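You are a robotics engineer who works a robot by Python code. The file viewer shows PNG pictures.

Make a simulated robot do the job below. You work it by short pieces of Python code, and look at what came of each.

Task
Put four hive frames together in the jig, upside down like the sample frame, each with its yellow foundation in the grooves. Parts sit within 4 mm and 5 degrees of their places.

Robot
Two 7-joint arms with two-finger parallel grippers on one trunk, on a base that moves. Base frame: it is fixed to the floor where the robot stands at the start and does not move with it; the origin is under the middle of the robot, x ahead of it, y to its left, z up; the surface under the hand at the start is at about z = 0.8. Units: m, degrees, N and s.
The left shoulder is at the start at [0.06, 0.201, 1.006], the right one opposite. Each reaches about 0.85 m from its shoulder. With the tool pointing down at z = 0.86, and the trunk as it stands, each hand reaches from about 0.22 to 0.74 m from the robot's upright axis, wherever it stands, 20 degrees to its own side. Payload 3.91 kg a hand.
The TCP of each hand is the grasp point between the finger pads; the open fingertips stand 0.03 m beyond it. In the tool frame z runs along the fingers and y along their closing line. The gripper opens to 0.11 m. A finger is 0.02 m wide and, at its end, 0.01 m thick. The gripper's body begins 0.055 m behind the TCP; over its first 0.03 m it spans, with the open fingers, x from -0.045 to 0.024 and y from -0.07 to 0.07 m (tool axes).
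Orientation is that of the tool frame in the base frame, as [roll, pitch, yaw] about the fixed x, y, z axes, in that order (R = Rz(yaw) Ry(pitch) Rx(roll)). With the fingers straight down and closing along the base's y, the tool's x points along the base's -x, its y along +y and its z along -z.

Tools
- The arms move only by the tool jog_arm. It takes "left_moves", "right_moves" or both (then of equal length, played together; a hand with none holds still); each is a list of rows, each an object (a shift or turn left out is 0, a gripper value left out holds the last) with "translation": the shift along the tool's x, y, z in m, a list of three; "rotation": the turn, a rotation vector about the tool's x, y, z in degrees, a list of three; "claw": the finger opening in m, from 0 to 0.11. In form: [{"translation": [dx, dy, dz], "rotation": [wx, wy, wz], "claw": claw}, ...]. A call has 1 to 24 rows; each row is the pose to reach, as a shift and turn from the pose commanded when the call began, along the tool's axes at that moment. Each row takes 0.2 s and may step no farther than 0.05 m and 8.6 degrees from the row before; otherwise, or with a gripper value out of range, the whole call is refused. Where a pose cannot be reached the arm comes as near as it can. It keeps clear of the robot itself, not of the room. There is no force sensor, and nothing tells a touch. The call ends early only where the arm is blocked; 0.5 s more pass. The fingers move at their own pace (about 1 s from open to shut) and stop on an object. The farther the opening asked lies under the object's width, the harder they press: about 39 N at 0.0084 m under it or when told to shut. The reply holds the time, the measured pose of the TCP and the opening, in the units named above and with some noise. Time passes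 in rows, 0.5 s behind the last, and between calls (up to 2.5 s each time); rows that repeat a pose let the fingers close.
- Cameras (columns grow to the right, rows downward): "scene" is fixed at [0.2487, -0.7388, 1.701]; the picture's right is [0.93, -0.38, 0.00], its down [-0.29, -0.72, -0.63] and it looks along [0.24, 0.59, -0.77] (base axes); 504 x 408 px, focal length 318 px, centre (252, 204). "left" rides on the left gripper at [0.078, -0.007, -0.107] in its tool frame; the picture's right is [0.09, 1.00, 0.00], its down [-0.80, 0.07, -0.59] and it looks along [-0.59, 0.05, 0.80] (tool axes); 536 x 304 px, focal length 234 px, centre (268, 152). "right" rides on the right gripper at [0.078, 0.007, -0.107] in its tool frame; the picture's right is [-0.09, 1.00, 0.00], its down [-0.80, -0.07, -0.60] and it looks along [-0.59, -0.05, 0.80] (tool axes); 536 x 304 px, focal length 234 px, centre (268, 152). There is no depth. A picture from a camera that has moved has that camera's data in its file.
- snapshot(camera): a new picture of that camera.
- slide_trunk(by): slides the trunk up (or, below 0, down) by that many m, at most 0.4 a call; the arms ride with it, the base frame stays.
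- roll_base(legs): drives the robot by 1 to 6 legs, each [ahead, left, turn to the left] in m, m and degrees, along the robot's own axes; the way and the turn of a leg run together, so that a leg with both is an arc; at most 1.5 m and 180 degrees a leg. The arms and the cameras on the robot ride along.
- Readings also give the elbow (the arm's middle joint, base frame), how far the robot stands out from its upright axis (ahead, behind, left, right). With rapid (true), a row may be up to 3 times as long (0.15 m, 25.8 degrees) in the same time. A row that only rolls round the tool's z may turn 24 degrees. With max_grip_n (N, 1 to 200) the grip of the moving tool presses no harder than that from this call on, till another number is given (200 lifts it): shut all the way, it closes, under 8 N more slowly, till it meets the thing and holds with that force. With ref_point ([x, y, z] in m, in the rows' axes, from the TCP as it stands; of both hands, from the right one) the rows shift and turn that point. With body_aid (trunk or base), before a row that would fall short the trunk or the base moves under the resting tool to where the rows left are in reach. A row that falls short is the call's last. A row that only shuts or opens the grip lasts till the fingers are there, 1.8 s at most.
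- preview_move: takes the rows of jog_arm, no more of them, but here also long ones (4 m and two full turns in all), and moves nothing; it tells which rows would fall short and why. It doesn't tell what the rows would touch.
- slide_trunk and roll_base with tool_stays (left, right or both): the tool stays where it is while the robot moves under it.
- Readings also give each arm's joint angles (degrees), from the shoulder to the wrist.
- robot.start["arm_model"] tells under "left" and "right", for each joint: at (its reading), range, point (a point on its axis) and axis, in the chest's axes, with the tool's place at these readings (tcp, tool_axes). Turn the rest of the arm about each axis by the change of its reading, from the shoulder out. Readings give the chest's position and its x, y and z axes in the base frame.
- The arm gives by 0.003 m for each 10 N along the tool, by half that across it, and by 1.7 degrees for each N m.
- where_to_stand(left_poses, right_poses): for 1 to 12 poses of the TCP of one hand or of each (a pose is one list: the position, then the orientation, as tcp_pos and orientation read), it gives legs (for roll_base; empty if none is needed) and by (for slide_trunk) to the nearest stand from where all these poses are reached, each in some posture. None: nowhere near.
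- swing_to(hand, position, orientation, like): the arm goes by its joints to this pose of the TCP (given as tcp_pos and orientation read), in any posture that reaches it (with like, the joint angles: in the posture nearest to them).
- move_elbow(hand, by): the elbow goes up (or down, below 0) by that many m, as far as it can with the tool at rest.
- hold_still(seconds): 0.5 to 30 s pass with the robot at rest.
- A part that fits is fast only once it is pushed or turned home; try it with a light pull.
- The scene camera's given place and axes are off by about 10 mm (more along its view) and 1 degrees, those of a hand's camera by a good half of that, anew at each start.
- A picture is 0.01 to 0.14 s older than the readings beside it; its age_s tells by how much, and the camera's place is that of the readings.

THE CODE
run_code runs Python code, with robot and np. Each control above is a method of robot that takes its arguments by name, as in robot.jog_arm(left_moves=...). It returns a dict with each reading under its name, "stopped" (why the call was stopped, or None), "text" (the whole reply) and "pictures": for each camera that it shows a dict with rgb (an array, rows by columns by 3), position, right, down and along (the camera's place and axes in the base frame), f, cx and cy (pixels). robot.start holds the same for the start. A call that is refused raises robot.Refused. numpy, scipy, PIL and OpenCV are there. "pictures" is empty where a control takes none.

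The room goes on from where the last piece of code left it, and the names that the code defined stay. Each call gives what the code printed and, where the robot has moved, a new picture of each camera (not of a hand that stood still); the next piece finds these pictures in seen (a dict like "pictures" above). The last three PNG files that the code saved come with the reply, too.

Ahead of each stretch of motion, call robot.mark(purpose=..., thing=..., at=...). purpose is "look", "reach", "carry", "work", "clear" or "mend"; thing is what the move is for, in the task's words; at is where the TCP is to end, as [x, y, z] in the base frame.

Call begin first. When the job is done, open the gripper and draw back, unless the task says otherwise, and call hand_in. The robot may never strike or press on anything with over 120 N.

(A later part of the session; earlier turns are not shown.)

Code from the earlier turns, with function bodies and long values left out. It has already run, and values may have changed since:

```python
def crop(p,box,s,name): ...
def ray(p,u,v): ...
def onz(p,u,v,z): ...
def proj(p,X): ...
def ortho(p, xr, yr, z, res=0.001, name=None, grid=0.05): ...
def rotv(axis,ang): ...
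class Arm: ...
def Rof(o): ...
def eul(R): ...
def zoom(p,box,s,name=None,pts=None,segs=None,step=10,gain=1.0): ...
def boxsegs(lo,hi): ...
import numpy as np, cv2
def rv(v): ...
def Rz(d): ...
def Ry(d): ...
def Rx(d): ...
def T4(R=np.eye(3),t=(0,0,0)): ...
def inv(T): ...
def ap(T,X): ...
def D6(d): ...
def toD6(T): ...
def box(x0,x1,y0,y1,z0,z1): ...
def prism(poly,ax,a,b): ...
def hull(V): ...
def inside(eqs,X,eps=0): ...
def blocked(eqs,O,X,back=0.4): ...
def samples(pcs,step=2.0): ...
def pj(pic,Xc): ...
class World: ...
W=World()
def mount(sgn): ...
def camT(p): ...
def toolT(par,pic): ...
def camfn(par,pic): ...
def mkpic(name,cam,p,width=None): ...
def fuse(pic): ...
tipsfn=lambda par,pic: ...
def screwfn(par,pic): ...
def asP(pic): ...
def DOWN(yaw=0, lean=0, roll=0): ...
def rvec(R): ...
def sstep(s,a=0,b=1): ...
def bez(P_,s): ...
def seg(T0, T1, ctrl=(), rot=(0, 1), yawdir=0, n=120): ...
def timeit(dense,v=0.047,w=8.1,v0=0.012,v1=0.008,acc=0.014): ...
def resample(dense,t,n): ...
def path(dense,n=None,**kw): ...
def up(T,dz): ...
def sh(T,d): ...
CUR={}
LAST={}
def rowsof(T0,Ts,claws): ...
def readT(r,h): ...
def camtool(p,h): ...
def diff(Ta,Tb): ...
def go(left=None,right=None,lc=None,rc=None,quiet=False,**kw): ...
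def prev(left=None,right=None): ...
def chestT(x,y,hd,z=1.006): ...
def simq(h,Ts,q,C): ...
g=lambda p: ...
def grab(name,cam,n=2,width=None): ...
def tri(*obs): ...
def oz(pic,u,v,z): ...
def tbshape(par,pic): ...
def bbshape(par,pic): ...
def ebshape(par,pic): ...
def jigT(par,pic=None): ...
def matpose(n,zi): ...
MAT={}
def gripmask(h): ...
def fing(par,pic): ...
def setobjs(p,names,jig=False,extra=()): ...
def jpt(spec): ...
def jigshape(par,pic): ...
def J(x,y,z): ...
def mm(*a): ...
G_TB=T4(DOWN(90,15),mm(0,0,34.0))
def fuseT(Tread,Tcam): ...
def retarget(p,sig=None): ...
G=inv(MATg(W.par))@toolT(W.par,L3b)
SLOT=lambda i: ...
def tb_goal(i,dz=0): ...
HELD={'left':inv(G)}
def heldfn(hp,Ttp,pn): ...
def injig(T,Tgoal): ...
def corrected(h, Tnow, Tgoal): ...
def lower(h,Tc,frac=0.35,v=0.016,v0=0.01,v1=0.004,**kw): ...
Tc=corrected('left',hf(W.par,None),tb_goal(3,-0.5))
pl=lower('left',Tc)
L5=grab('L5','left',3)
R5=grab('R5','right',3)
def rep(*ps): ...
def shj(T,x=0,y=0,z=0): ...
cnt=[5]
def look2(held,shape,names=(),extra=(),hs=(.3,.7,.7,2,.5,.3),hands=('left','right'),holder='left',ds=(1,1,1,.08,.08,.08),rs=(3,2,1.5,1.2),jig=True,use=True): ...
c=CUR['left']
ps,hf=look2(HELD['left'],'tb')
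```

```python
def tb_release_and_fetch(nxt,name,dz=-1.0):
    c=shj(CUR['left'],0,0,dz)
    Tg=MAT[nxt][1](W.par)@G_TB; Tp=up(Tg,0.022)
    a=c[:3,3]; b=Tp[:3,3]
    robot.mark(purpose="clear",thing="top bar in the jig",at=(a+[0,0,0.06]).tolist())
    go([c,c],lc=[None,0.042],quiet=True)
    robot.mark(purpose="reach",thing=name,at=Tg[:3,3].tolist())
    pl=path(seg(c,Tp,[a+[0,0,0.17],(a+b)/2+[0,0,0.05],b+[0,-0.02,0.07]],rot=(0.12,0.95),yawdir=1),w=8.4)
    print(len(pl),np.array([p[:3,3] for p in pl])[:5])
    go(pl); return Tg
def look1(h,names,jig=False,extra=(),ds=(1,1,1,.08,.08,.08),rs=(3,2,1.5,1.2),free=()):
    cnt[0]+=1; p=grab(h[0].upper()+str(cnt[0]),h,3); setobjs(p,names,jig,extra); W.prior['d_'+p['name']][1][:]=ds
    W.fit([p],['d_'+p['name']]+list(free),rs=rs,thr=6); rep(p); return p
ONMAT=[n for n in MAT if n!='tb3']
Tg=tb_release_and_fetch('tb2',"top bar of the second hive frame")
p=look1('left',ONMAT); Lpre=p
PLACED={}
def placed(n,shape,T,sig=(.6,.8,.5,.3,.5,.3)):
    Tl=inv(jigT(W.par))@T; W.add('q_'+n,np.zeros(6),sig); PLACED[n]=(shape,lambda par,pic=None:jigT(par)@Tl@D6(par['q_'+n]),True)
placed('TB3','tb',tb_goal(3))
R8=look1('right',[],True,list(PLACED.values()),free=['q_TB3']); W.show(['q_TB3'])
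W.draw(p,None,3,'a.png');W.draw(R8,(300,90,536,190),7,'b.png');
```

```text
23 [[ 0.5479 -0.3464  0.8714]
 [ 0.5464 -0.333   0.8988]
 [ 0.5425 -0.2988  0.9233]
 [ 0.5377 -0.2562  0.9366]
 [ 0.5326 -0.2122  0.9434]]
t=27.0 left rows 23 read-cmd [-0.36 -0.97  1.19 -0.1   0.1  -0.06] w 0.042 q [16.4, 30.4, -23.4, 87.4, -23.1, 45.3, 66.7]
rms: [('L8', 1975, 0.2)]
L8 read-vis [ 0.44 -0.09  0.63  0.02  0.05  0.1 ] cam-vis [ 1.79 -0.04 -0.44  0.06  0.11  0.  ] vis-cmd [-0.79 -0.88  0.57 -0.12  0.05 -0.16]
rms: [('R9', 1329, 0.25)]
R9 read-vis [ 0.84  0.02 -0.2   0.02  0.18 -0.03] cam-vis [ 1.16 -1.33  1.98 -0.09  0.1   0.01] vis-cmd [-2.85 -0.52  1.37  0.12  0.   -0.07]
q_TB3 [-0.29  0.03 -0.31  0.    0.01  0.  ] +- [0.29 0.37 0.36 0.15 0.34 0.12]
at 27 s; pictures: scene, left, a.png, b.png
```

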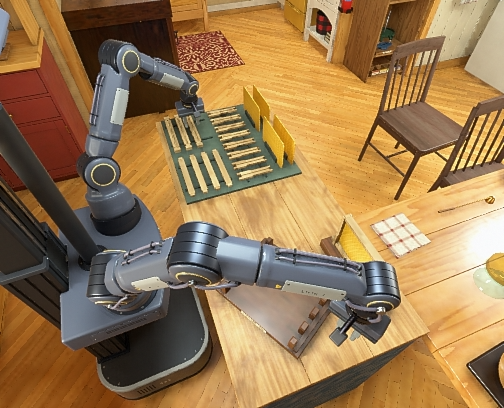

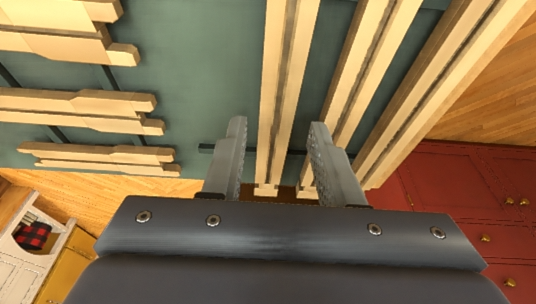

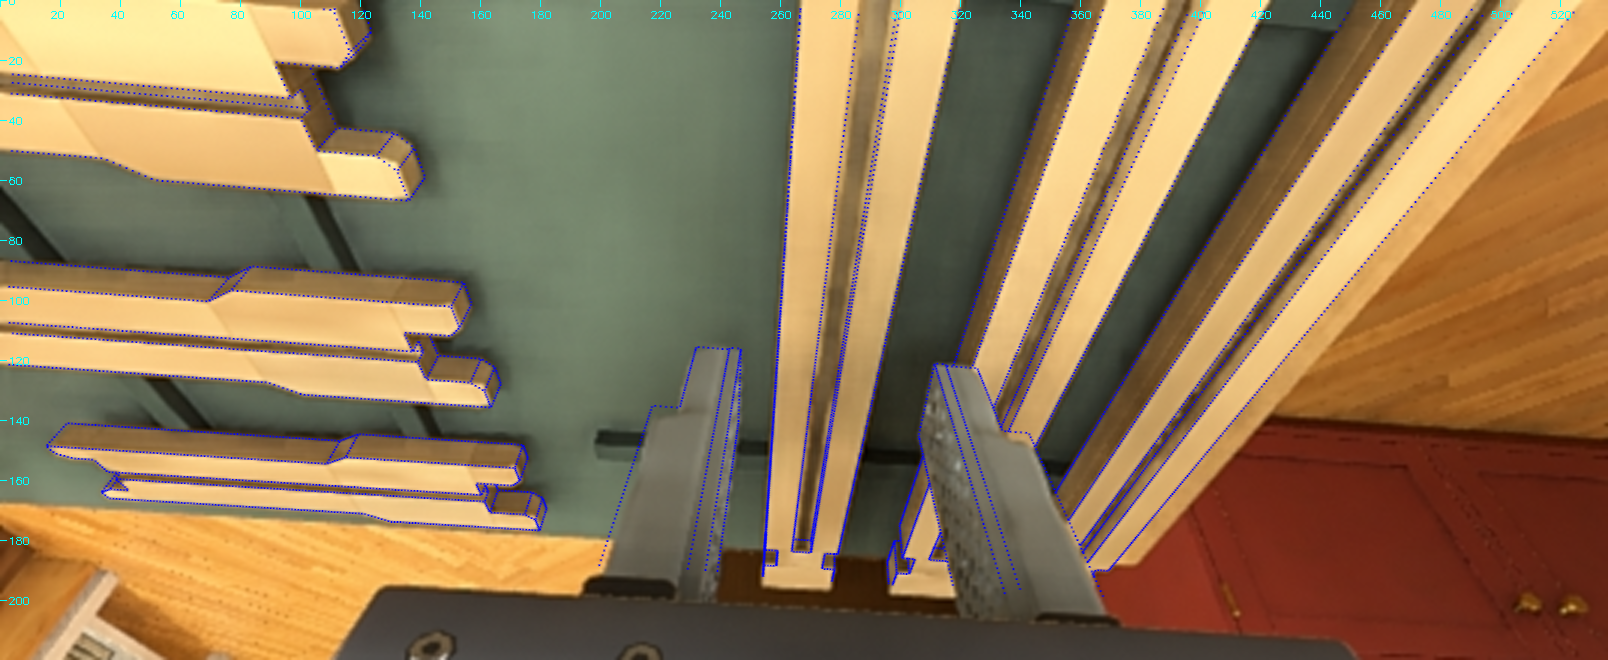

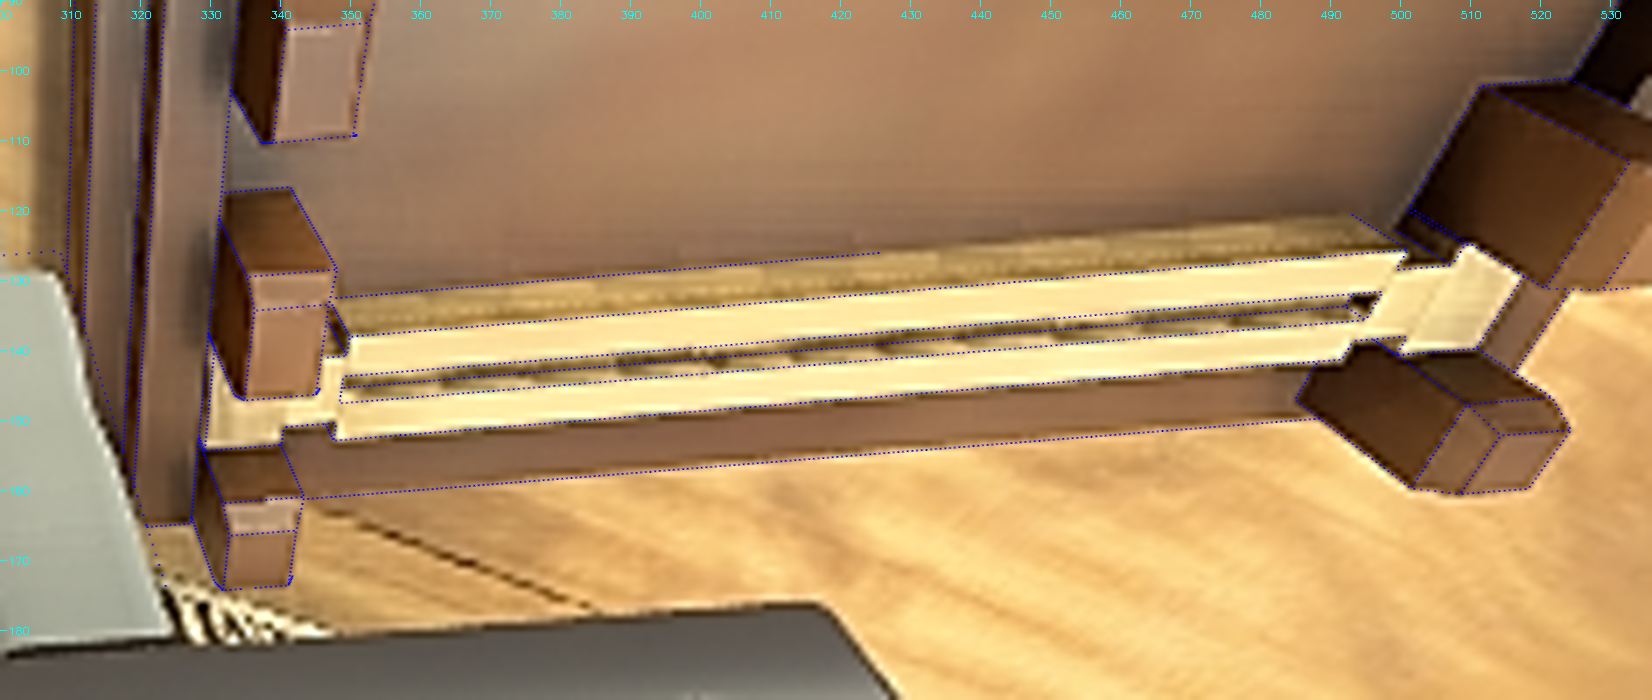

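```python
def tb_pose(i,y=0,z=0,tilt=0): return jigT(W.par)@T4(Rx(tilt)@Rz(180),mm(SLOT(i),y,z))
OFFJ=np.array([0.2,0.7,4.0])*1e-3
def tb_grasp_carry(n,slot,pre,name):
    global ONMAT
    Tg=MAT[n][1](W.par)@G_TB
    Tc=corrected('left',toolT(W.par,pre),up(Tg,-0.0003))
    pl=lower('left',Tc,frac=0.6,v1=0.003); go(pl+[Tc,Tc],lc=[None]*(len(pl)+1)+[0.0])
    ONMAT=[m for m in ONMAT if m!=n]
    W.add('p_'+n+'g',W.par['p_'+n],[2,1e-6,1]); f=matpose(n+'g',0)
    p=look1('left',ONMAT,False,[('tb',f,True)],free=['p_'+n+'g']); G=inv(f(W.par))@toolT(W.par,p)
    print('grasp vs plan',diff(G,G_TB).round(2)); HELD['left']=inv(G)
    assert 0.022<LAST['r']['left_width']<0.026 and np.abs(diff(G,G_TB)[:3]).max()<4
    Th=sh(tb_pose(slot,1.5,46,3)@G,-OFFJ); a=CUR['left'][:3,3]; b=Th[:3,3]
    robot.mark(purpose="carry",thing=name,at=(tb_goal(slot)@G)[:3,3].tolist())
    go(path(seg(CUR['left'],Th,[a+[0,0,0.12],(a+b)/2+[0,0,0.06],b+[0,0.02,0.07]],rot=(0.12,0.93),yawdir=-1),w=8.4))
    ps,hf=look2(HELD['left'],'tb',extra=list(PLACED.values()),hs=(.4,.7,.6,.4,.3,.3))
    print('bar vs goal (jig axes)',injig(hf(W.par,None),tb_goal(slot)))
    W.draw(ps['left'],None,3,'a.png');W.draw(ps['right'],(280,0,536,190),6,'b.png')
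    return ps,hf
ps,hf=tb_grasp_carry('tb2',2,Lpre,"top bar of the second hive frame")
```

```text
t=29.2 left rows 5 read-cmd [-1.05 -0.45  2.86  0.09  0.24  0.11] w 0.0242 q [17.0, 32.8, -23.8, 87.9, -23.0, 42.2, 67.7]
rms: [('L10', 1584, 0.21)]
L10 read-vis [-0.38  1.34  0.63  0.06  0.16  0.09] cam-vis [ 0.98  0.63  0.61  0.05 -0.02  0.  ] vis-cmd [-0.66 -1.78  2.23  0.02  0.07  0.03]
grasp vs plan [ 0.12 -0.9   1.37  0.14  0.03  0.07]
t=34.6 left rows 22 read-cmd [-0.1  -1.54  1.89  0.07  0.18  0.07] w 0.0242 q [-41.9, 79.9, 24.1, 37.0, -36.2, 71.4, -2.6]
rms: [('L11', 971, 0.27), ('R11', 1317, 0.25)]
h_11 [ 0.1   0.27 -0.37 -0.25  0.3  -0.02] +- [0.05 0.23 0.17 0.14 0.18 0.04]
L11 read-vis [ 1.14 -1.48 -1.35 -0.04  0.05 -0.05] cam-vis [ 2.79 -1.95 -2.38  0.06 -0.03 -0.17] vis-cmd [-1.24 -0.07  3.24  0.11  0.13  0.12]
R11 read-vis [-0.18 -0.59 -0.32 -0.02  0.16 -0.02] cam-vis [ 1.29 -0.03  1.23 -0.1   0.12 -0.01] vis-cmd [-2.83 -1.61  1.3   0.15  0.02 -0.08]
bar vs goal (jig axes) [-1.77  1.32 44.85  3.41 -0.22  0.09]
at 35 s; pictures: scene, left, a.png, b.png
```

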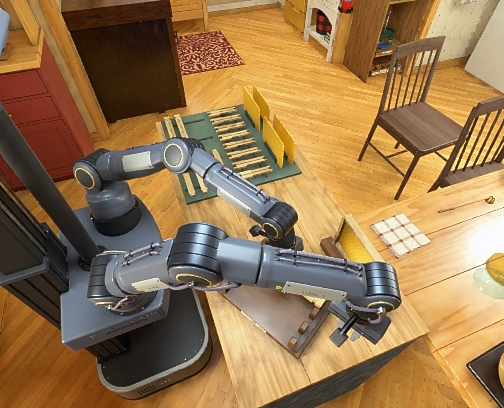

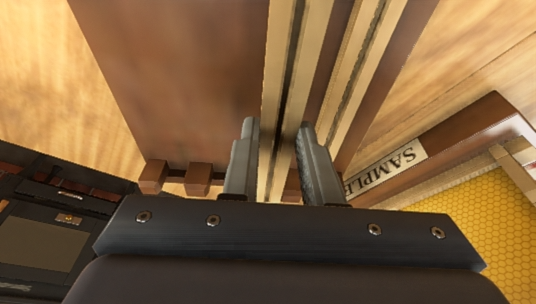

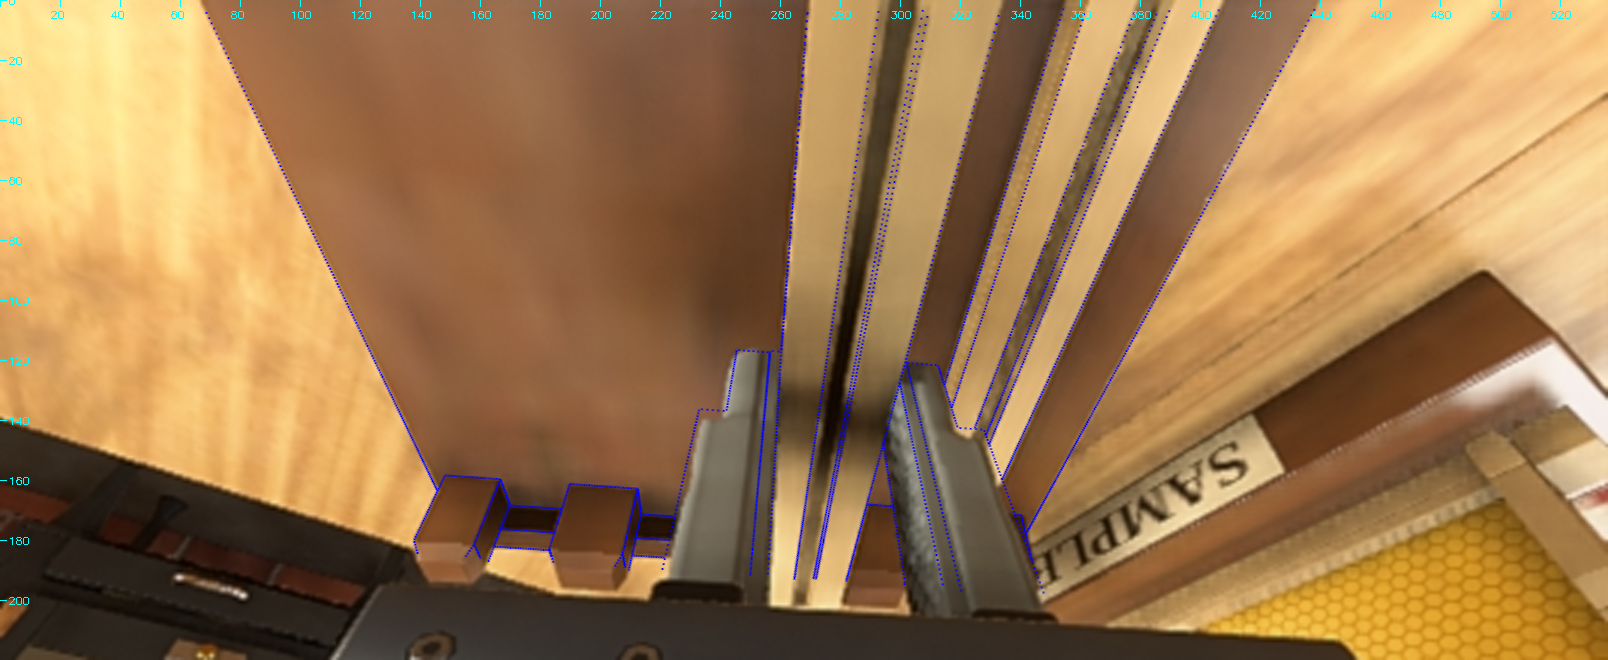

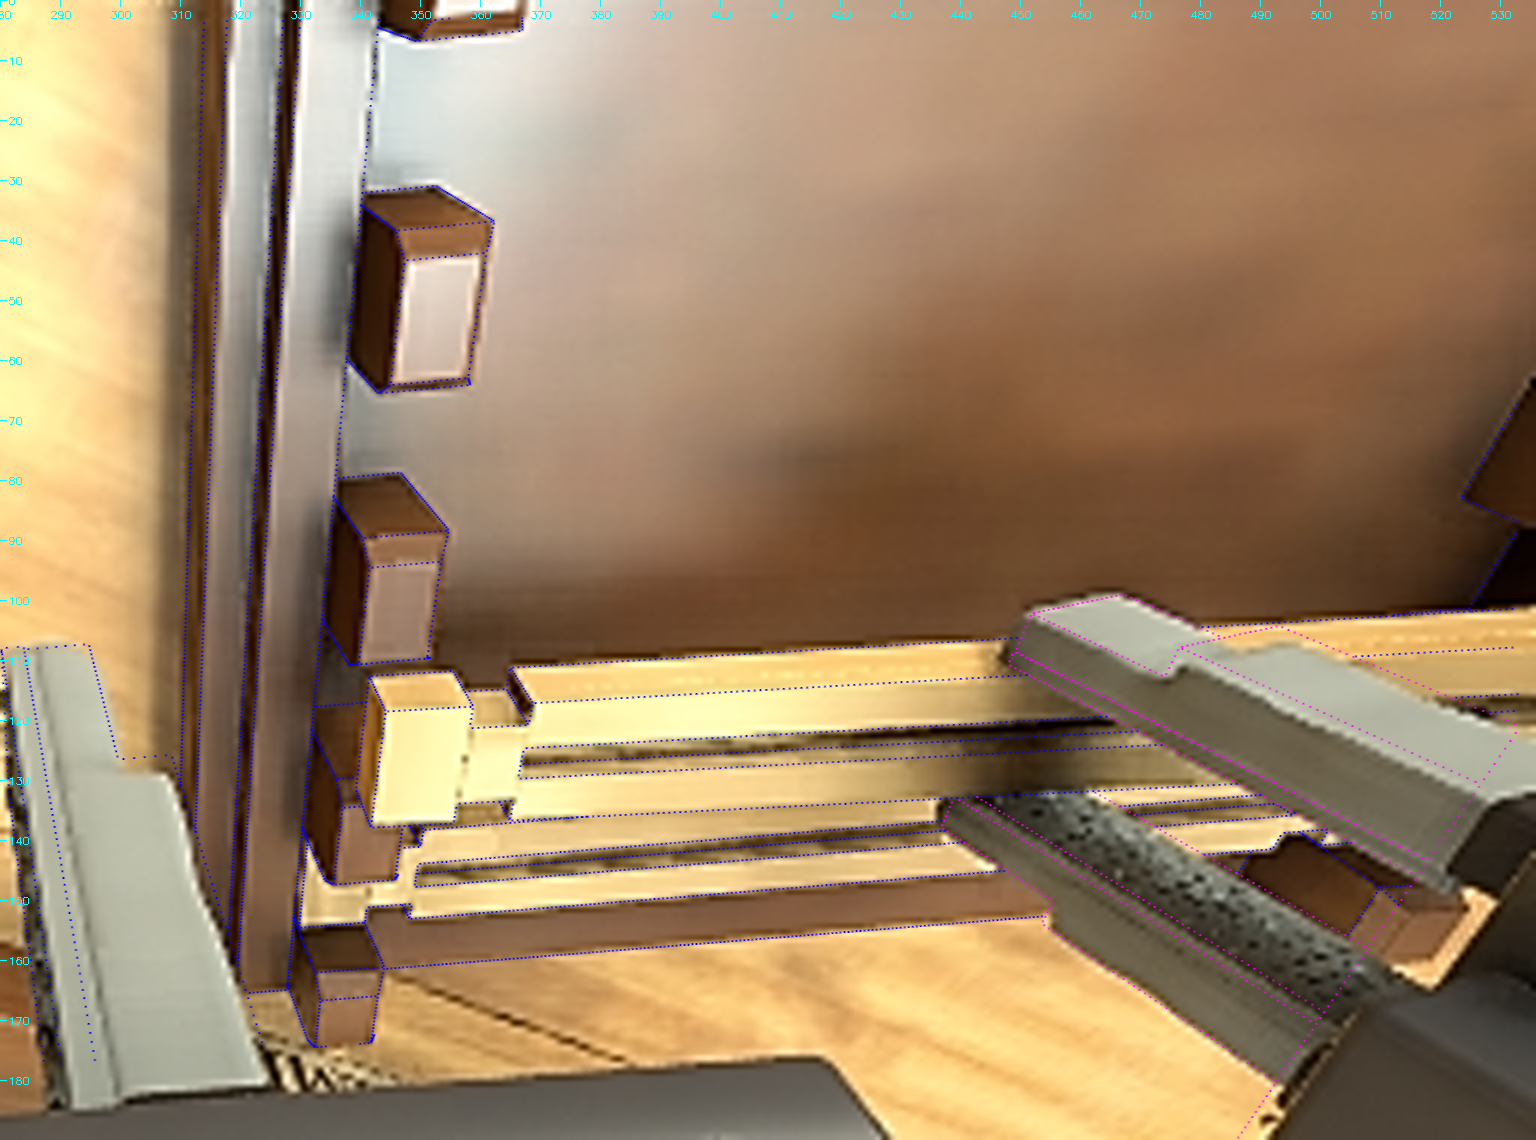

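```python
def tb_insert(slot,hf):
    Tn=hf(W.par,None); C=lambda *a:corrected('left',Tn,tb_pose(slot,*a))
    HELD['left']=HELD['left']@D6(W.par['h_%d'%cnt[0]])
    rows=[C(1.3,39,3),C(1.3,30,3),C(1.3,19,3),C(1.2,11,3),C(0.3,9,3),C(-0.9,8.5,3),C(-1.1,7,2.5),C(-1.0,3.5,1.2),C(-0.6,0,0)]
    go(rows)
    ps,hf=look2(HELD['left'],'tb',extra=list(PLACED.values()))
    e=injig(hf(W.par,None),tb_goal(slot)); print('bar vs goal (jig axes)',e)
    W.draw(ps['right'],(280,0,536,190),6,'b.png'); return e
e=tb_insert(2,hf)
```

```text
t=36.7 left rows 9 read-cmd [-0.48  0.09  3.33  0.13  0.07  0.24] w 0.0242 q [-38.7, 80.3, 24.5, 45.2, -39.0, 60.9, 0.1]
rms: [('L12', 765, 0.29), ('R12', 1210, 0.26)]
h_12 [ 0.04 -0.06  0.53 -0.12  0.01  0.03] +- [0.1  0.51 0.19 0.18 0.37 0.05]
L12 read-vis [ 1.09 -0.75 -0.62 -0.05  0.14  0.03] cam-vis [ 3.66 -1.66 -2.42  0.02  0.16 -0.04] vis-cmd [-1.57  0.83  3.96  0.18 -0.07  0.2 ]
R12 read-vis [-0.5  -0.39 -0.35 -0.06  0.09 -0.07] cam-vis [ 0.95  0.28  1.29 -0.22  0.02 -0.07] vis-cmd [-2.61 -1.9   0.92  0.28  0.13 -0.03]
bar vs goal (jig axes) [ 0.19  0.21  1.28  0.09 -0.23  0.12]
at 37 s; pictures: scene, left, b.png
```

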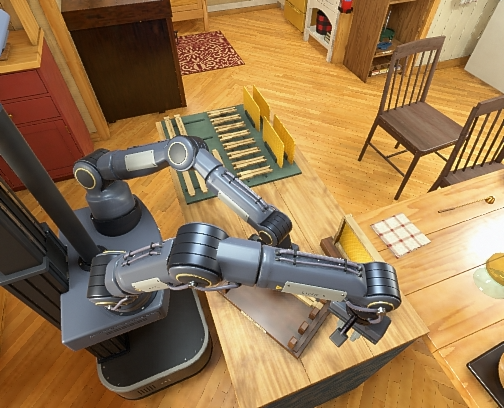

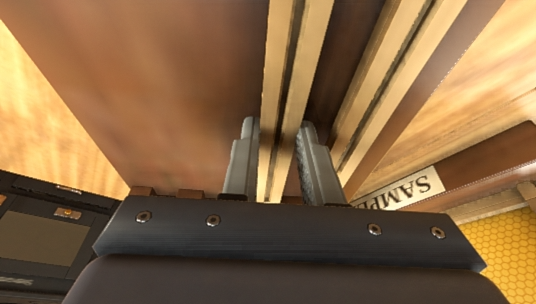

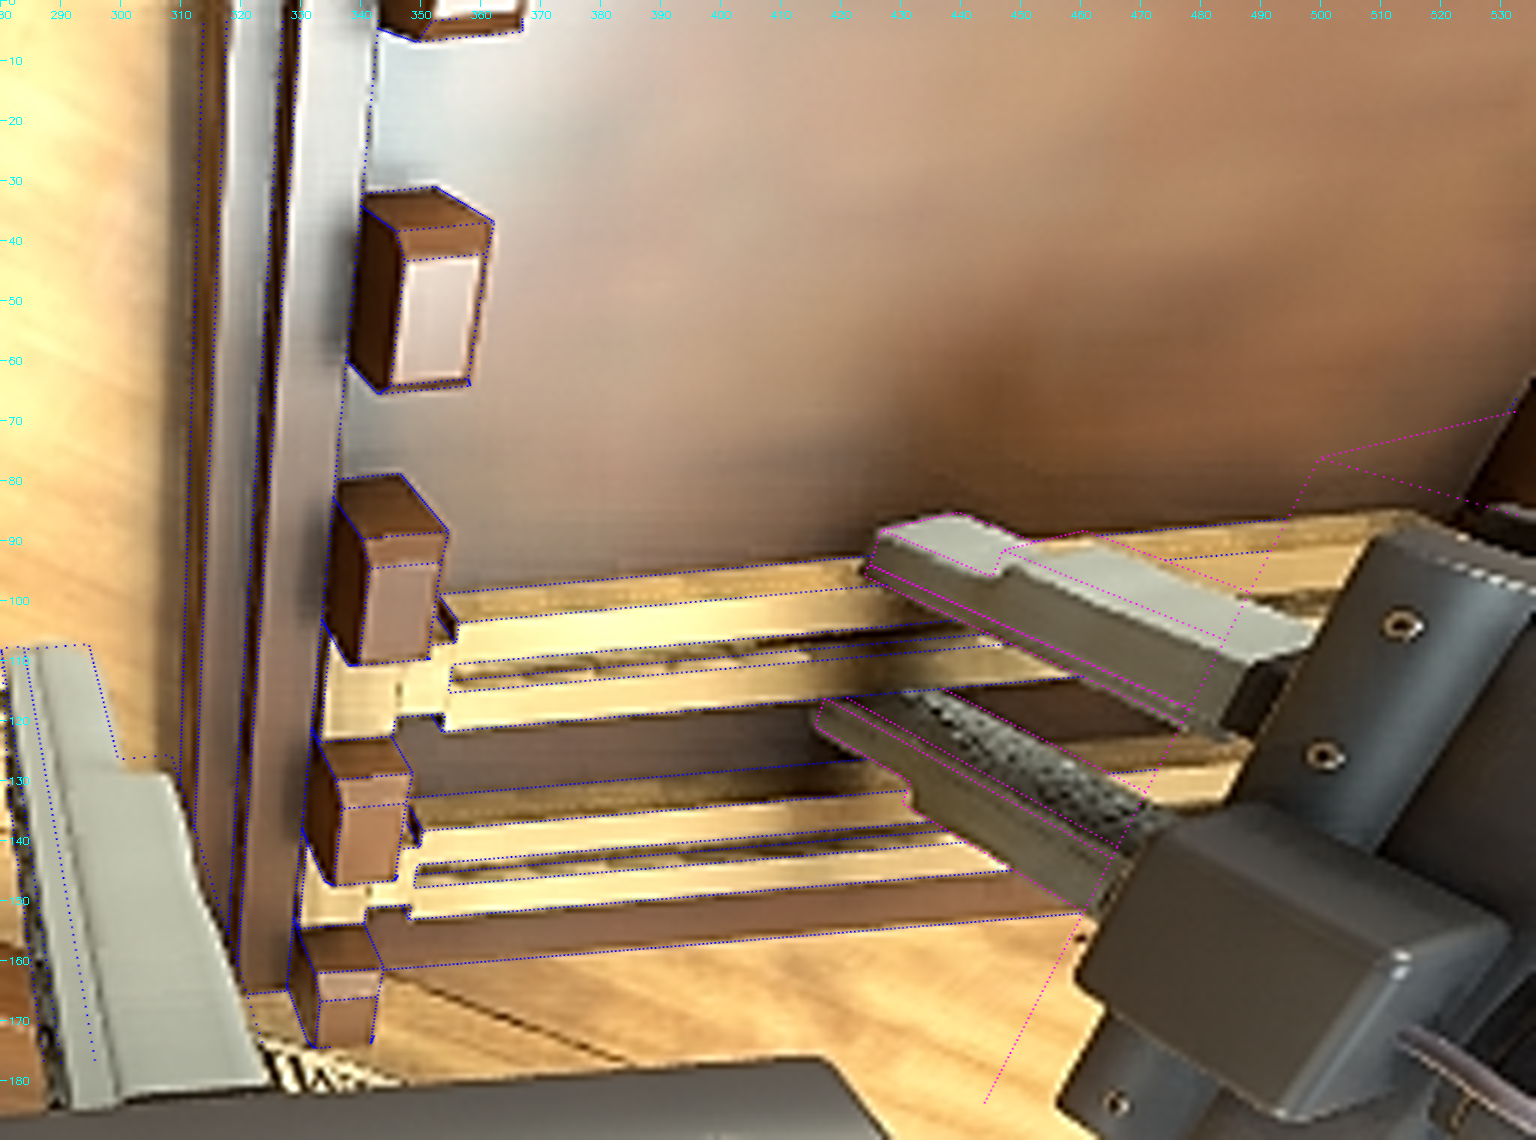

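```python
Tg=tb_release_and_fetch('tb1',"top bar of the third hive frame")
Lpre=look1('left',ONMAT)
placed('TB2','tb',tb_goal(2))
Rr=look1('right',[],True,list(PLACED.values()),free=['q_TB2']); W.show(['q_TB2'])
assert np.abs(W.par['q_TB2'][:3]).max()<1.2
OFFJ=np.array([-1.2,0.3,3.3])*1e-3
ps,hf=tb_grasp_carry('tb1',1,Lpre,"top bar of the third hive frame")
```

```text
23 [[ 0.5031 -0.3688  0.871 ]
 [ 0.5015 -0.355   0.8983]
 [ 0.4975 -0.3204  0.9226]
 [ 0.4926 -0.2776  0.9358]
 [ 0.4875 -0.2333  0.9426]]
t=42.8 left rows 23 read-cmd [-1.46  0.42  0.89  0.1  -0.    0.18] w 0.0422 q [17.6, 24.6, -25.1, 96.2, -25.3, 40.7, 65.8]
rms: [('L13', 1212, 0.22)]
L13 read-vis [-0.31  0.18  0.32  0.04  0.03  0.14] cam-vis [-0.49  1.07 -1.37 -0.02  0.07 -0.01] vis-cmd [-1.15  0.24  0.58  0.06 -0.04  0.04]
rms: [('R14', 1696, 0.23)]
R14 read-vis [ 0.64  0.08  0.46  0.02  0.21 -0.02] cam-vis [ 2.03 -0.17  1.7  -0.05  0.03  0.04] vis-cmd [-3.05 -0.48  1.51  0.11 -0.03 -0.08]
q_TB2 [-0.9  -0.53 -0.18  0.01  0.13 -0.02] +- [0.22 0.29 0.37 0.14 0.32 0.09]
t=45.7 left rows 5 read-cmd [-0.72 -1.23  2.77  0.17  0.15  0.27] w 0.0241 q [18.1, 27.5, -25.3, 96.6, -25.2, 37.5, 66.7]
rms: [('L15', 1005, 0.29)]
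L15 read-vis [-0.64 -0.36  1.33  0.   -0.06  0.15] cam-vis [ 0.11 -0.15  0.06  0.16 -0.06 -0.08] vis-cmd [-0.08 -0.87  1.44  0.17  0.21  0.12]
grasp vs plan [ 0.29 -1.11  0.56  0.1   0.25 -0.18]
t=51.2 left rows 22 read-cmd [-0.13 -0.21  1.79 -0.11  0.21  0.05] w 0.0241 q [-44.9, 78.5, 26.0, 42.7, -38.4, 69.4, 4.3]
rms: [('L16', 1360, 0.23), ('R16', 1678, 0.2)]
h_16 [ 0.12 -0.77  0.08 -0.11  0.35 -0.05] +- [0.05 0.28 0.19 0.18 0.18 0.05]
L16 read-vis [ 1.5  -0.95 -1.15 -0.   -0.05  0.  ] cam-vis [ 1.35 -3.   -1.83  0.07 -0.04 -0.01] vis-cmd [-1.62  0.74  2.94 -0.11  0.27  0.05]
R16 read-vis [ 1.74 -0.35  0.15 -0.05  0.13 -0.03] cam-vis [ 0.97 -0.85  0.68 -0.02  0.15  0.02] vis-cmd [-2.75 -1.64  1.22  0.18  0.05 -0.07]
bar vs goal (jig axes) [-0.47  2.86 45.76  3.13 -0.05 -0.01]
at 51 s; pictures: scene, left, a.png, b.png
```

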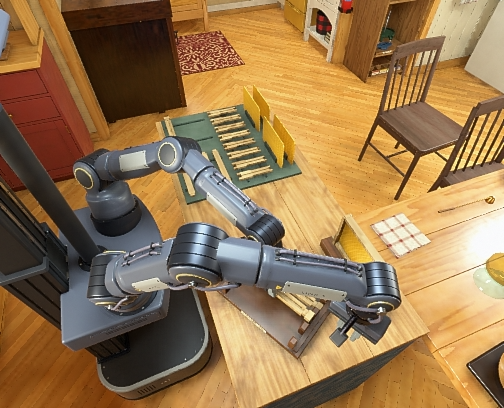

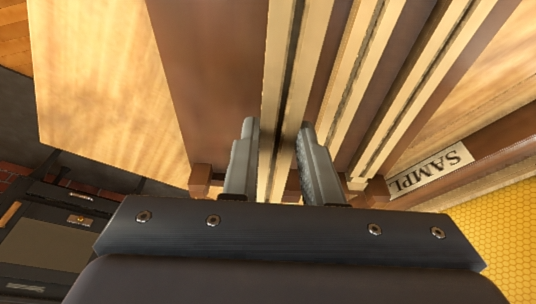

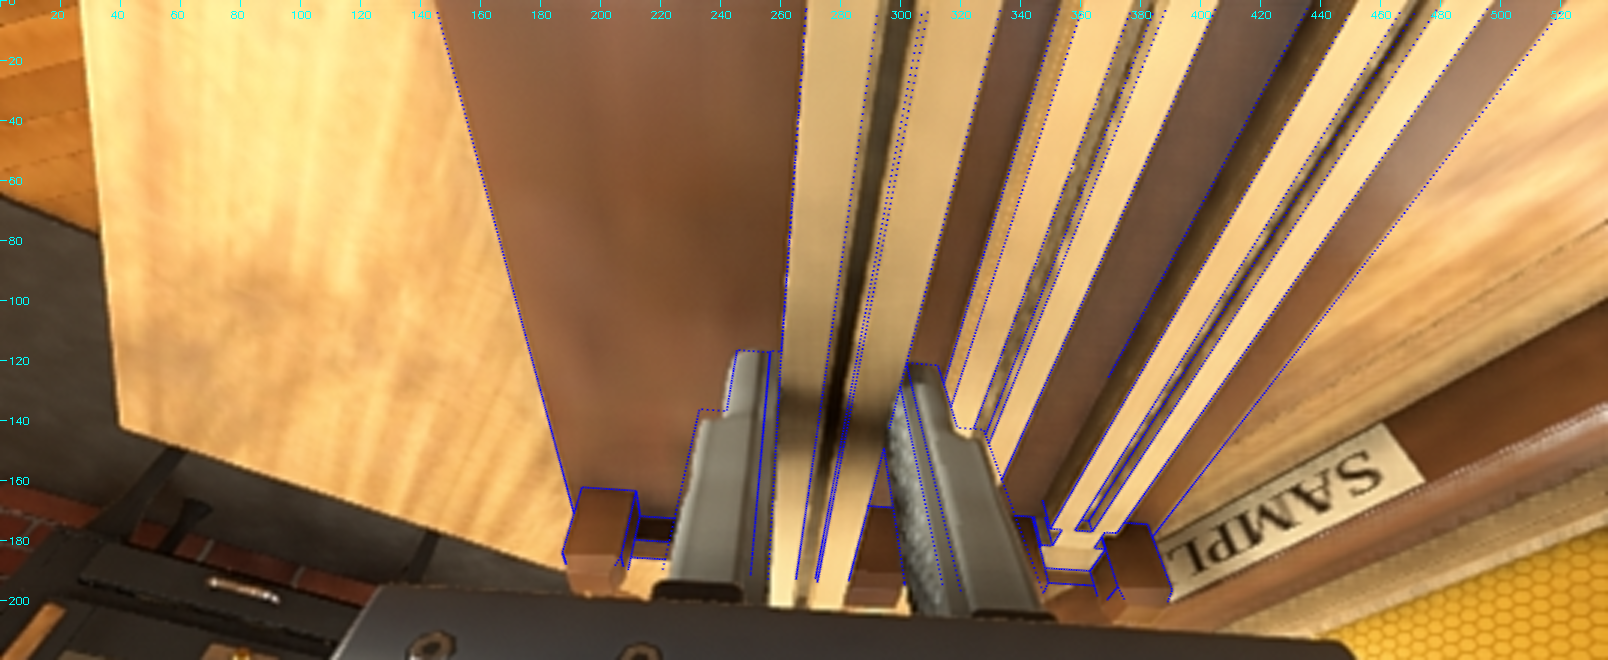

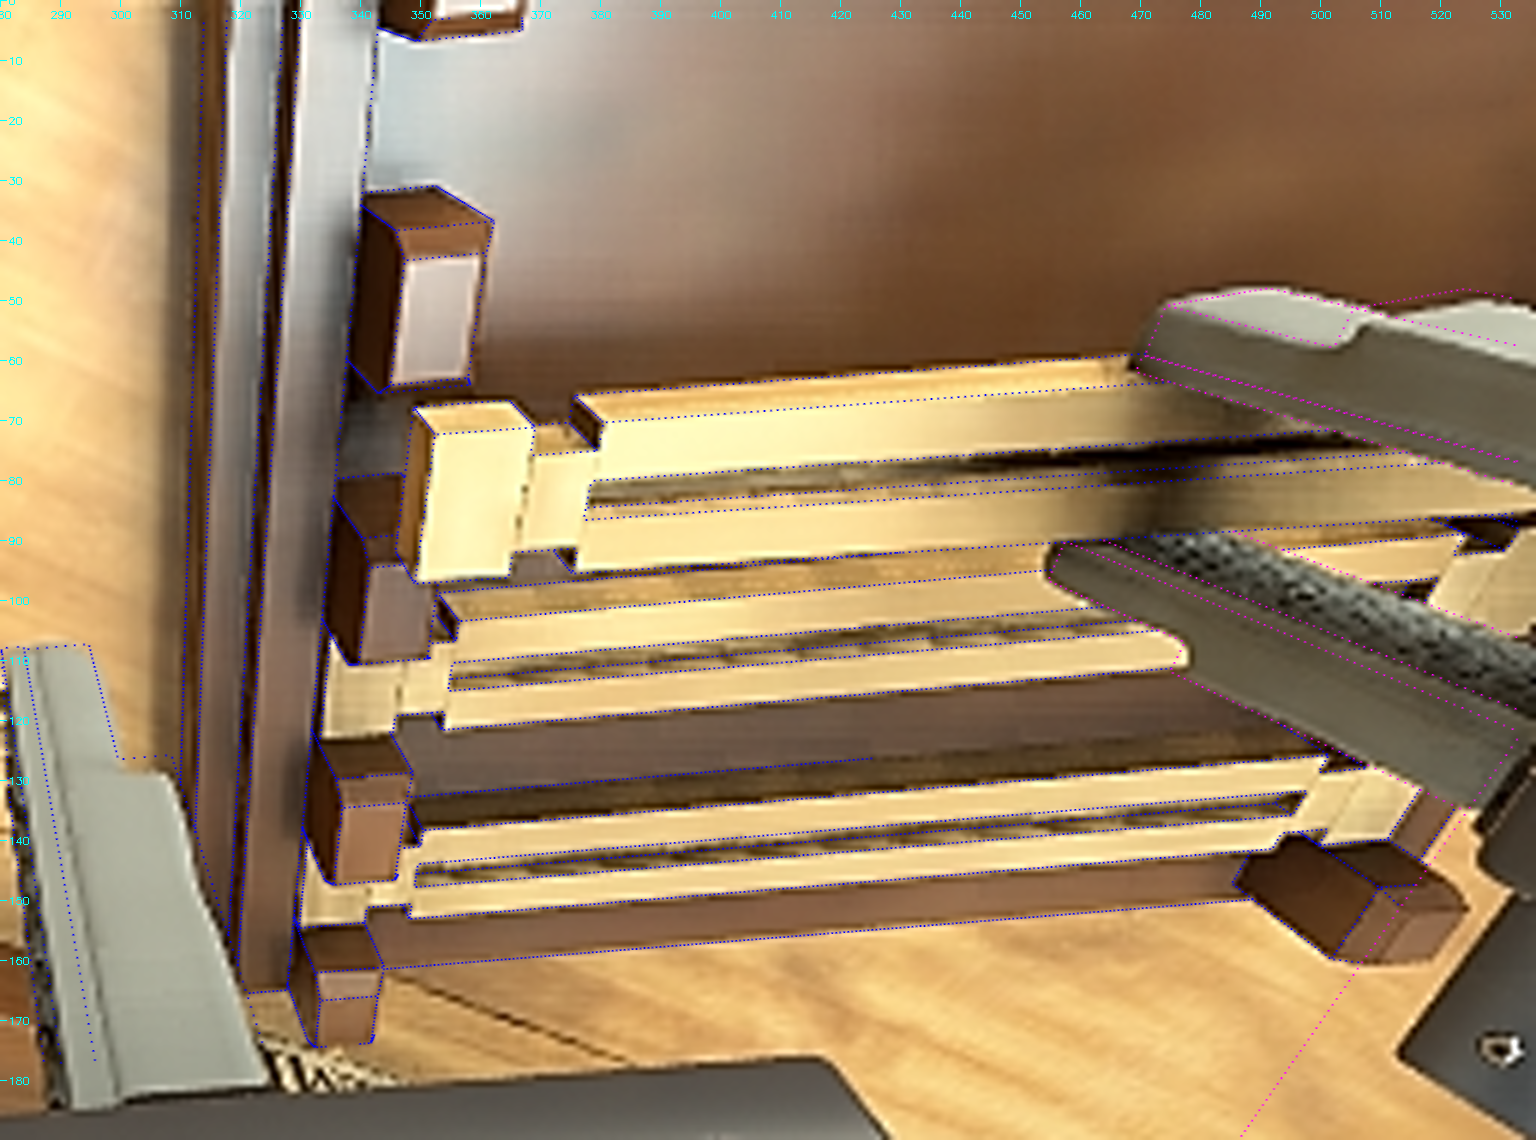

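```python
def tb_insert(slot,hf):
    Tn=hf(W.par,None); C=lambda *a:corrected('left',Tn,tb_pose(slot,*a))
    HELD['left']=HELD['left']@D6(W.par['h_%d'%cnt[0]])
    rows=[C(1.0,39,3),C(0.8,30,3),C(0.7,19,3),C(0.6,10.5,3),C(-0.3,8.5,3),C(-1.3,8,3),C(-1.5,6.5,2.5),C(-1.3,3,1.2),C(-0.9,-0.7,0)]
    go(rows)
    ps,hf=look2(HELD['left'],'tb',extra=list(PLACED.values()))
    e=injig(hf(W.par,None),tb_goal(slot)); print('bar vs goal (jig axes)',e)
    W.draw(ps['right'],(280,0,536,190),5,'c.png'); return e
e=tb_insert(1,hf)
assert abs(e[2])<2.2 and abs(e[3])<0.8
Tg=tb_release_and_fetch('tb0',"top bar of the fourth hive frame",dz=-0.5)
Lpre=look1('left',ONMAT)
placed('TB1','tb',tb_goal(1))
Rr=look1('right',[],True,list(PLACED.values()),free=['q_TB1']); W.show(['q_TB1'])
assert np.abs(W.par['q_TB1'][:3]).max()<1.3
OFFJ=np.array([-1.6,0.8,3.0])*1e-3
ps,hf=tb_grasp_carry('tb0',0,Lpre,"top bar of the fourth hive frame")
```

```text
t=53.3 left rows 9 read-cmd [-0.49  0.48  2.14  0.11  0.06  0.28] w 0.0241 q [-43.0, 79.9, 24.3, 48.9, -39.9, 59.1, 6.5]
rms: [('L17', 974, 0.2), ('R17', 1472, 0.23)]
h_17 [-0.04 -0.25  0.5  -0.    0.5  -0.01] +- [0.1  0.56 0.22 0.23 0.36 0.05]
L17 read-vis [ 0.72 -0.54 -2.61 -0.   -0.33  0.2 ] cam-vis [ 2.41 -1.84 -2.65 -0.2  -0.35  0.06] vis-cmd [-1.21  1.02  4.75  0.11  0.39  0.09]
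R17 read-vis [ 1.39 -0.03  0.15 -0.15  0.   -0.12] cam-vis [ 0.54 -0.65  0.68 -0.14  0.01 -0.06] vis-cmd [-2.6  -1.56  1.43  0.29  0.18  0.02]
bar vs goal (jig axes) [ 0.52 -0.58  1.7   0.26 -0.5   0.04]
23 [[ 0.4576 -0.3942  0.8701]
 [ 0.456  -0.3796  0.8977]
 [ 0.4519 -0.3439  0.9217]
 [ 0.447  -0.3005  0.9347]
 [ 0.4419 -0.2556  0.9416]]
t=59.8 left rows 23 read-cmd [ 0.74 -0.42  0.69  0.2   0.09 -0.29] w 0.0425 q [16.8, 19.4, -29.7, 104.0, -26.0, 36.4, 62.6]
rms: [('L18', 744, 0.2)]
L18 read-vis [ 1.16  0.25 -1.07  0.1  -0.08  0.03] cam-vis [ 0.65 -0.41 -1.28  0.03 -0.06 -0.03] vis-cmd [-0.42 -0.66  1.76  0.1   0.17 -0.32]
rms: [('R19', 1970, 0.23)]
R19 read-vis [ 1.25 -1.09  0.67  0.03  0.18 -0.02] cam-vis [ 0.89  0.09  1.71 -0.01  0.09  0.02] vis-cmd [-2.96 -0.51  1.6   0.1   0.   -0.08]
q_TB1 [-0.56  0.33 -0.09 -0.05 -0.31 -0.02] +- [0.2  0.33 0.44 0.26 0.39 0.1 ]
t=61.7 left rows 5 read-cmd [ 0.21 -0.68  0.95  0.2   0.07 -0.07] w 0.0243 q [18.4, 22.9, -29.6, 104.4, -24.9, 32.3, 63.0]
rms: [('L20', 445, 0.34)]
L20 read-vis [-0.01  0.99  0.21  0.11 -0.01  0.05] cam-vis [ 0.84 -0.47 -1.24  0.03 -0.06  0.01] vis-cmd [ 0.22 -1.67  0.75  0.09  0.07 -0.12]
grasp vs plan [ 0.13 -1.   -1.31 -0.01 -0.09  0.09]
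t=67.4 left rows 23 read-cmd [ 1.14 -2.08  0.56 -0.23  0.22 -0.02] w 0.0243 q [-48.7, 79.1, 27.2, 44.5, -39.5, 68.5, 10.2]
rms: [('L21', 1614, 0.2), ('R21', 2109, 0.22)]
h_21 [ 0.07 -0.22  0.18 -0.14  0.41  0.05] +- [0.05 0.32 0.21 0.21 0.18 0.04]
L21 read-vis [ 0.93 -1.04 -0.44 -0.1   0.15 -0.05] cam-vis [ 2.18 -3.28 -2.15 -0.09 -0.    0.04] vis-cmd [ 0.21 -1.04  1.01 -0.13  0.07  0.03]
R21 read-vis [ 1.46  0.47 -0.18 -0.01  0.18 -0.01] cam-vis [ 0.77 -0.41  1.29 -0.08  0.13 -0.04] vis-cmd [-2.97 -1.67  1.36  0.14 -0.   -0.09]
bar vs goal (jig axes) [ 0.63 -0.8  44.2   3.06 -0.29  0.07]
at 67 s; pictures: scene, left, c.png, a.png, b.png
```

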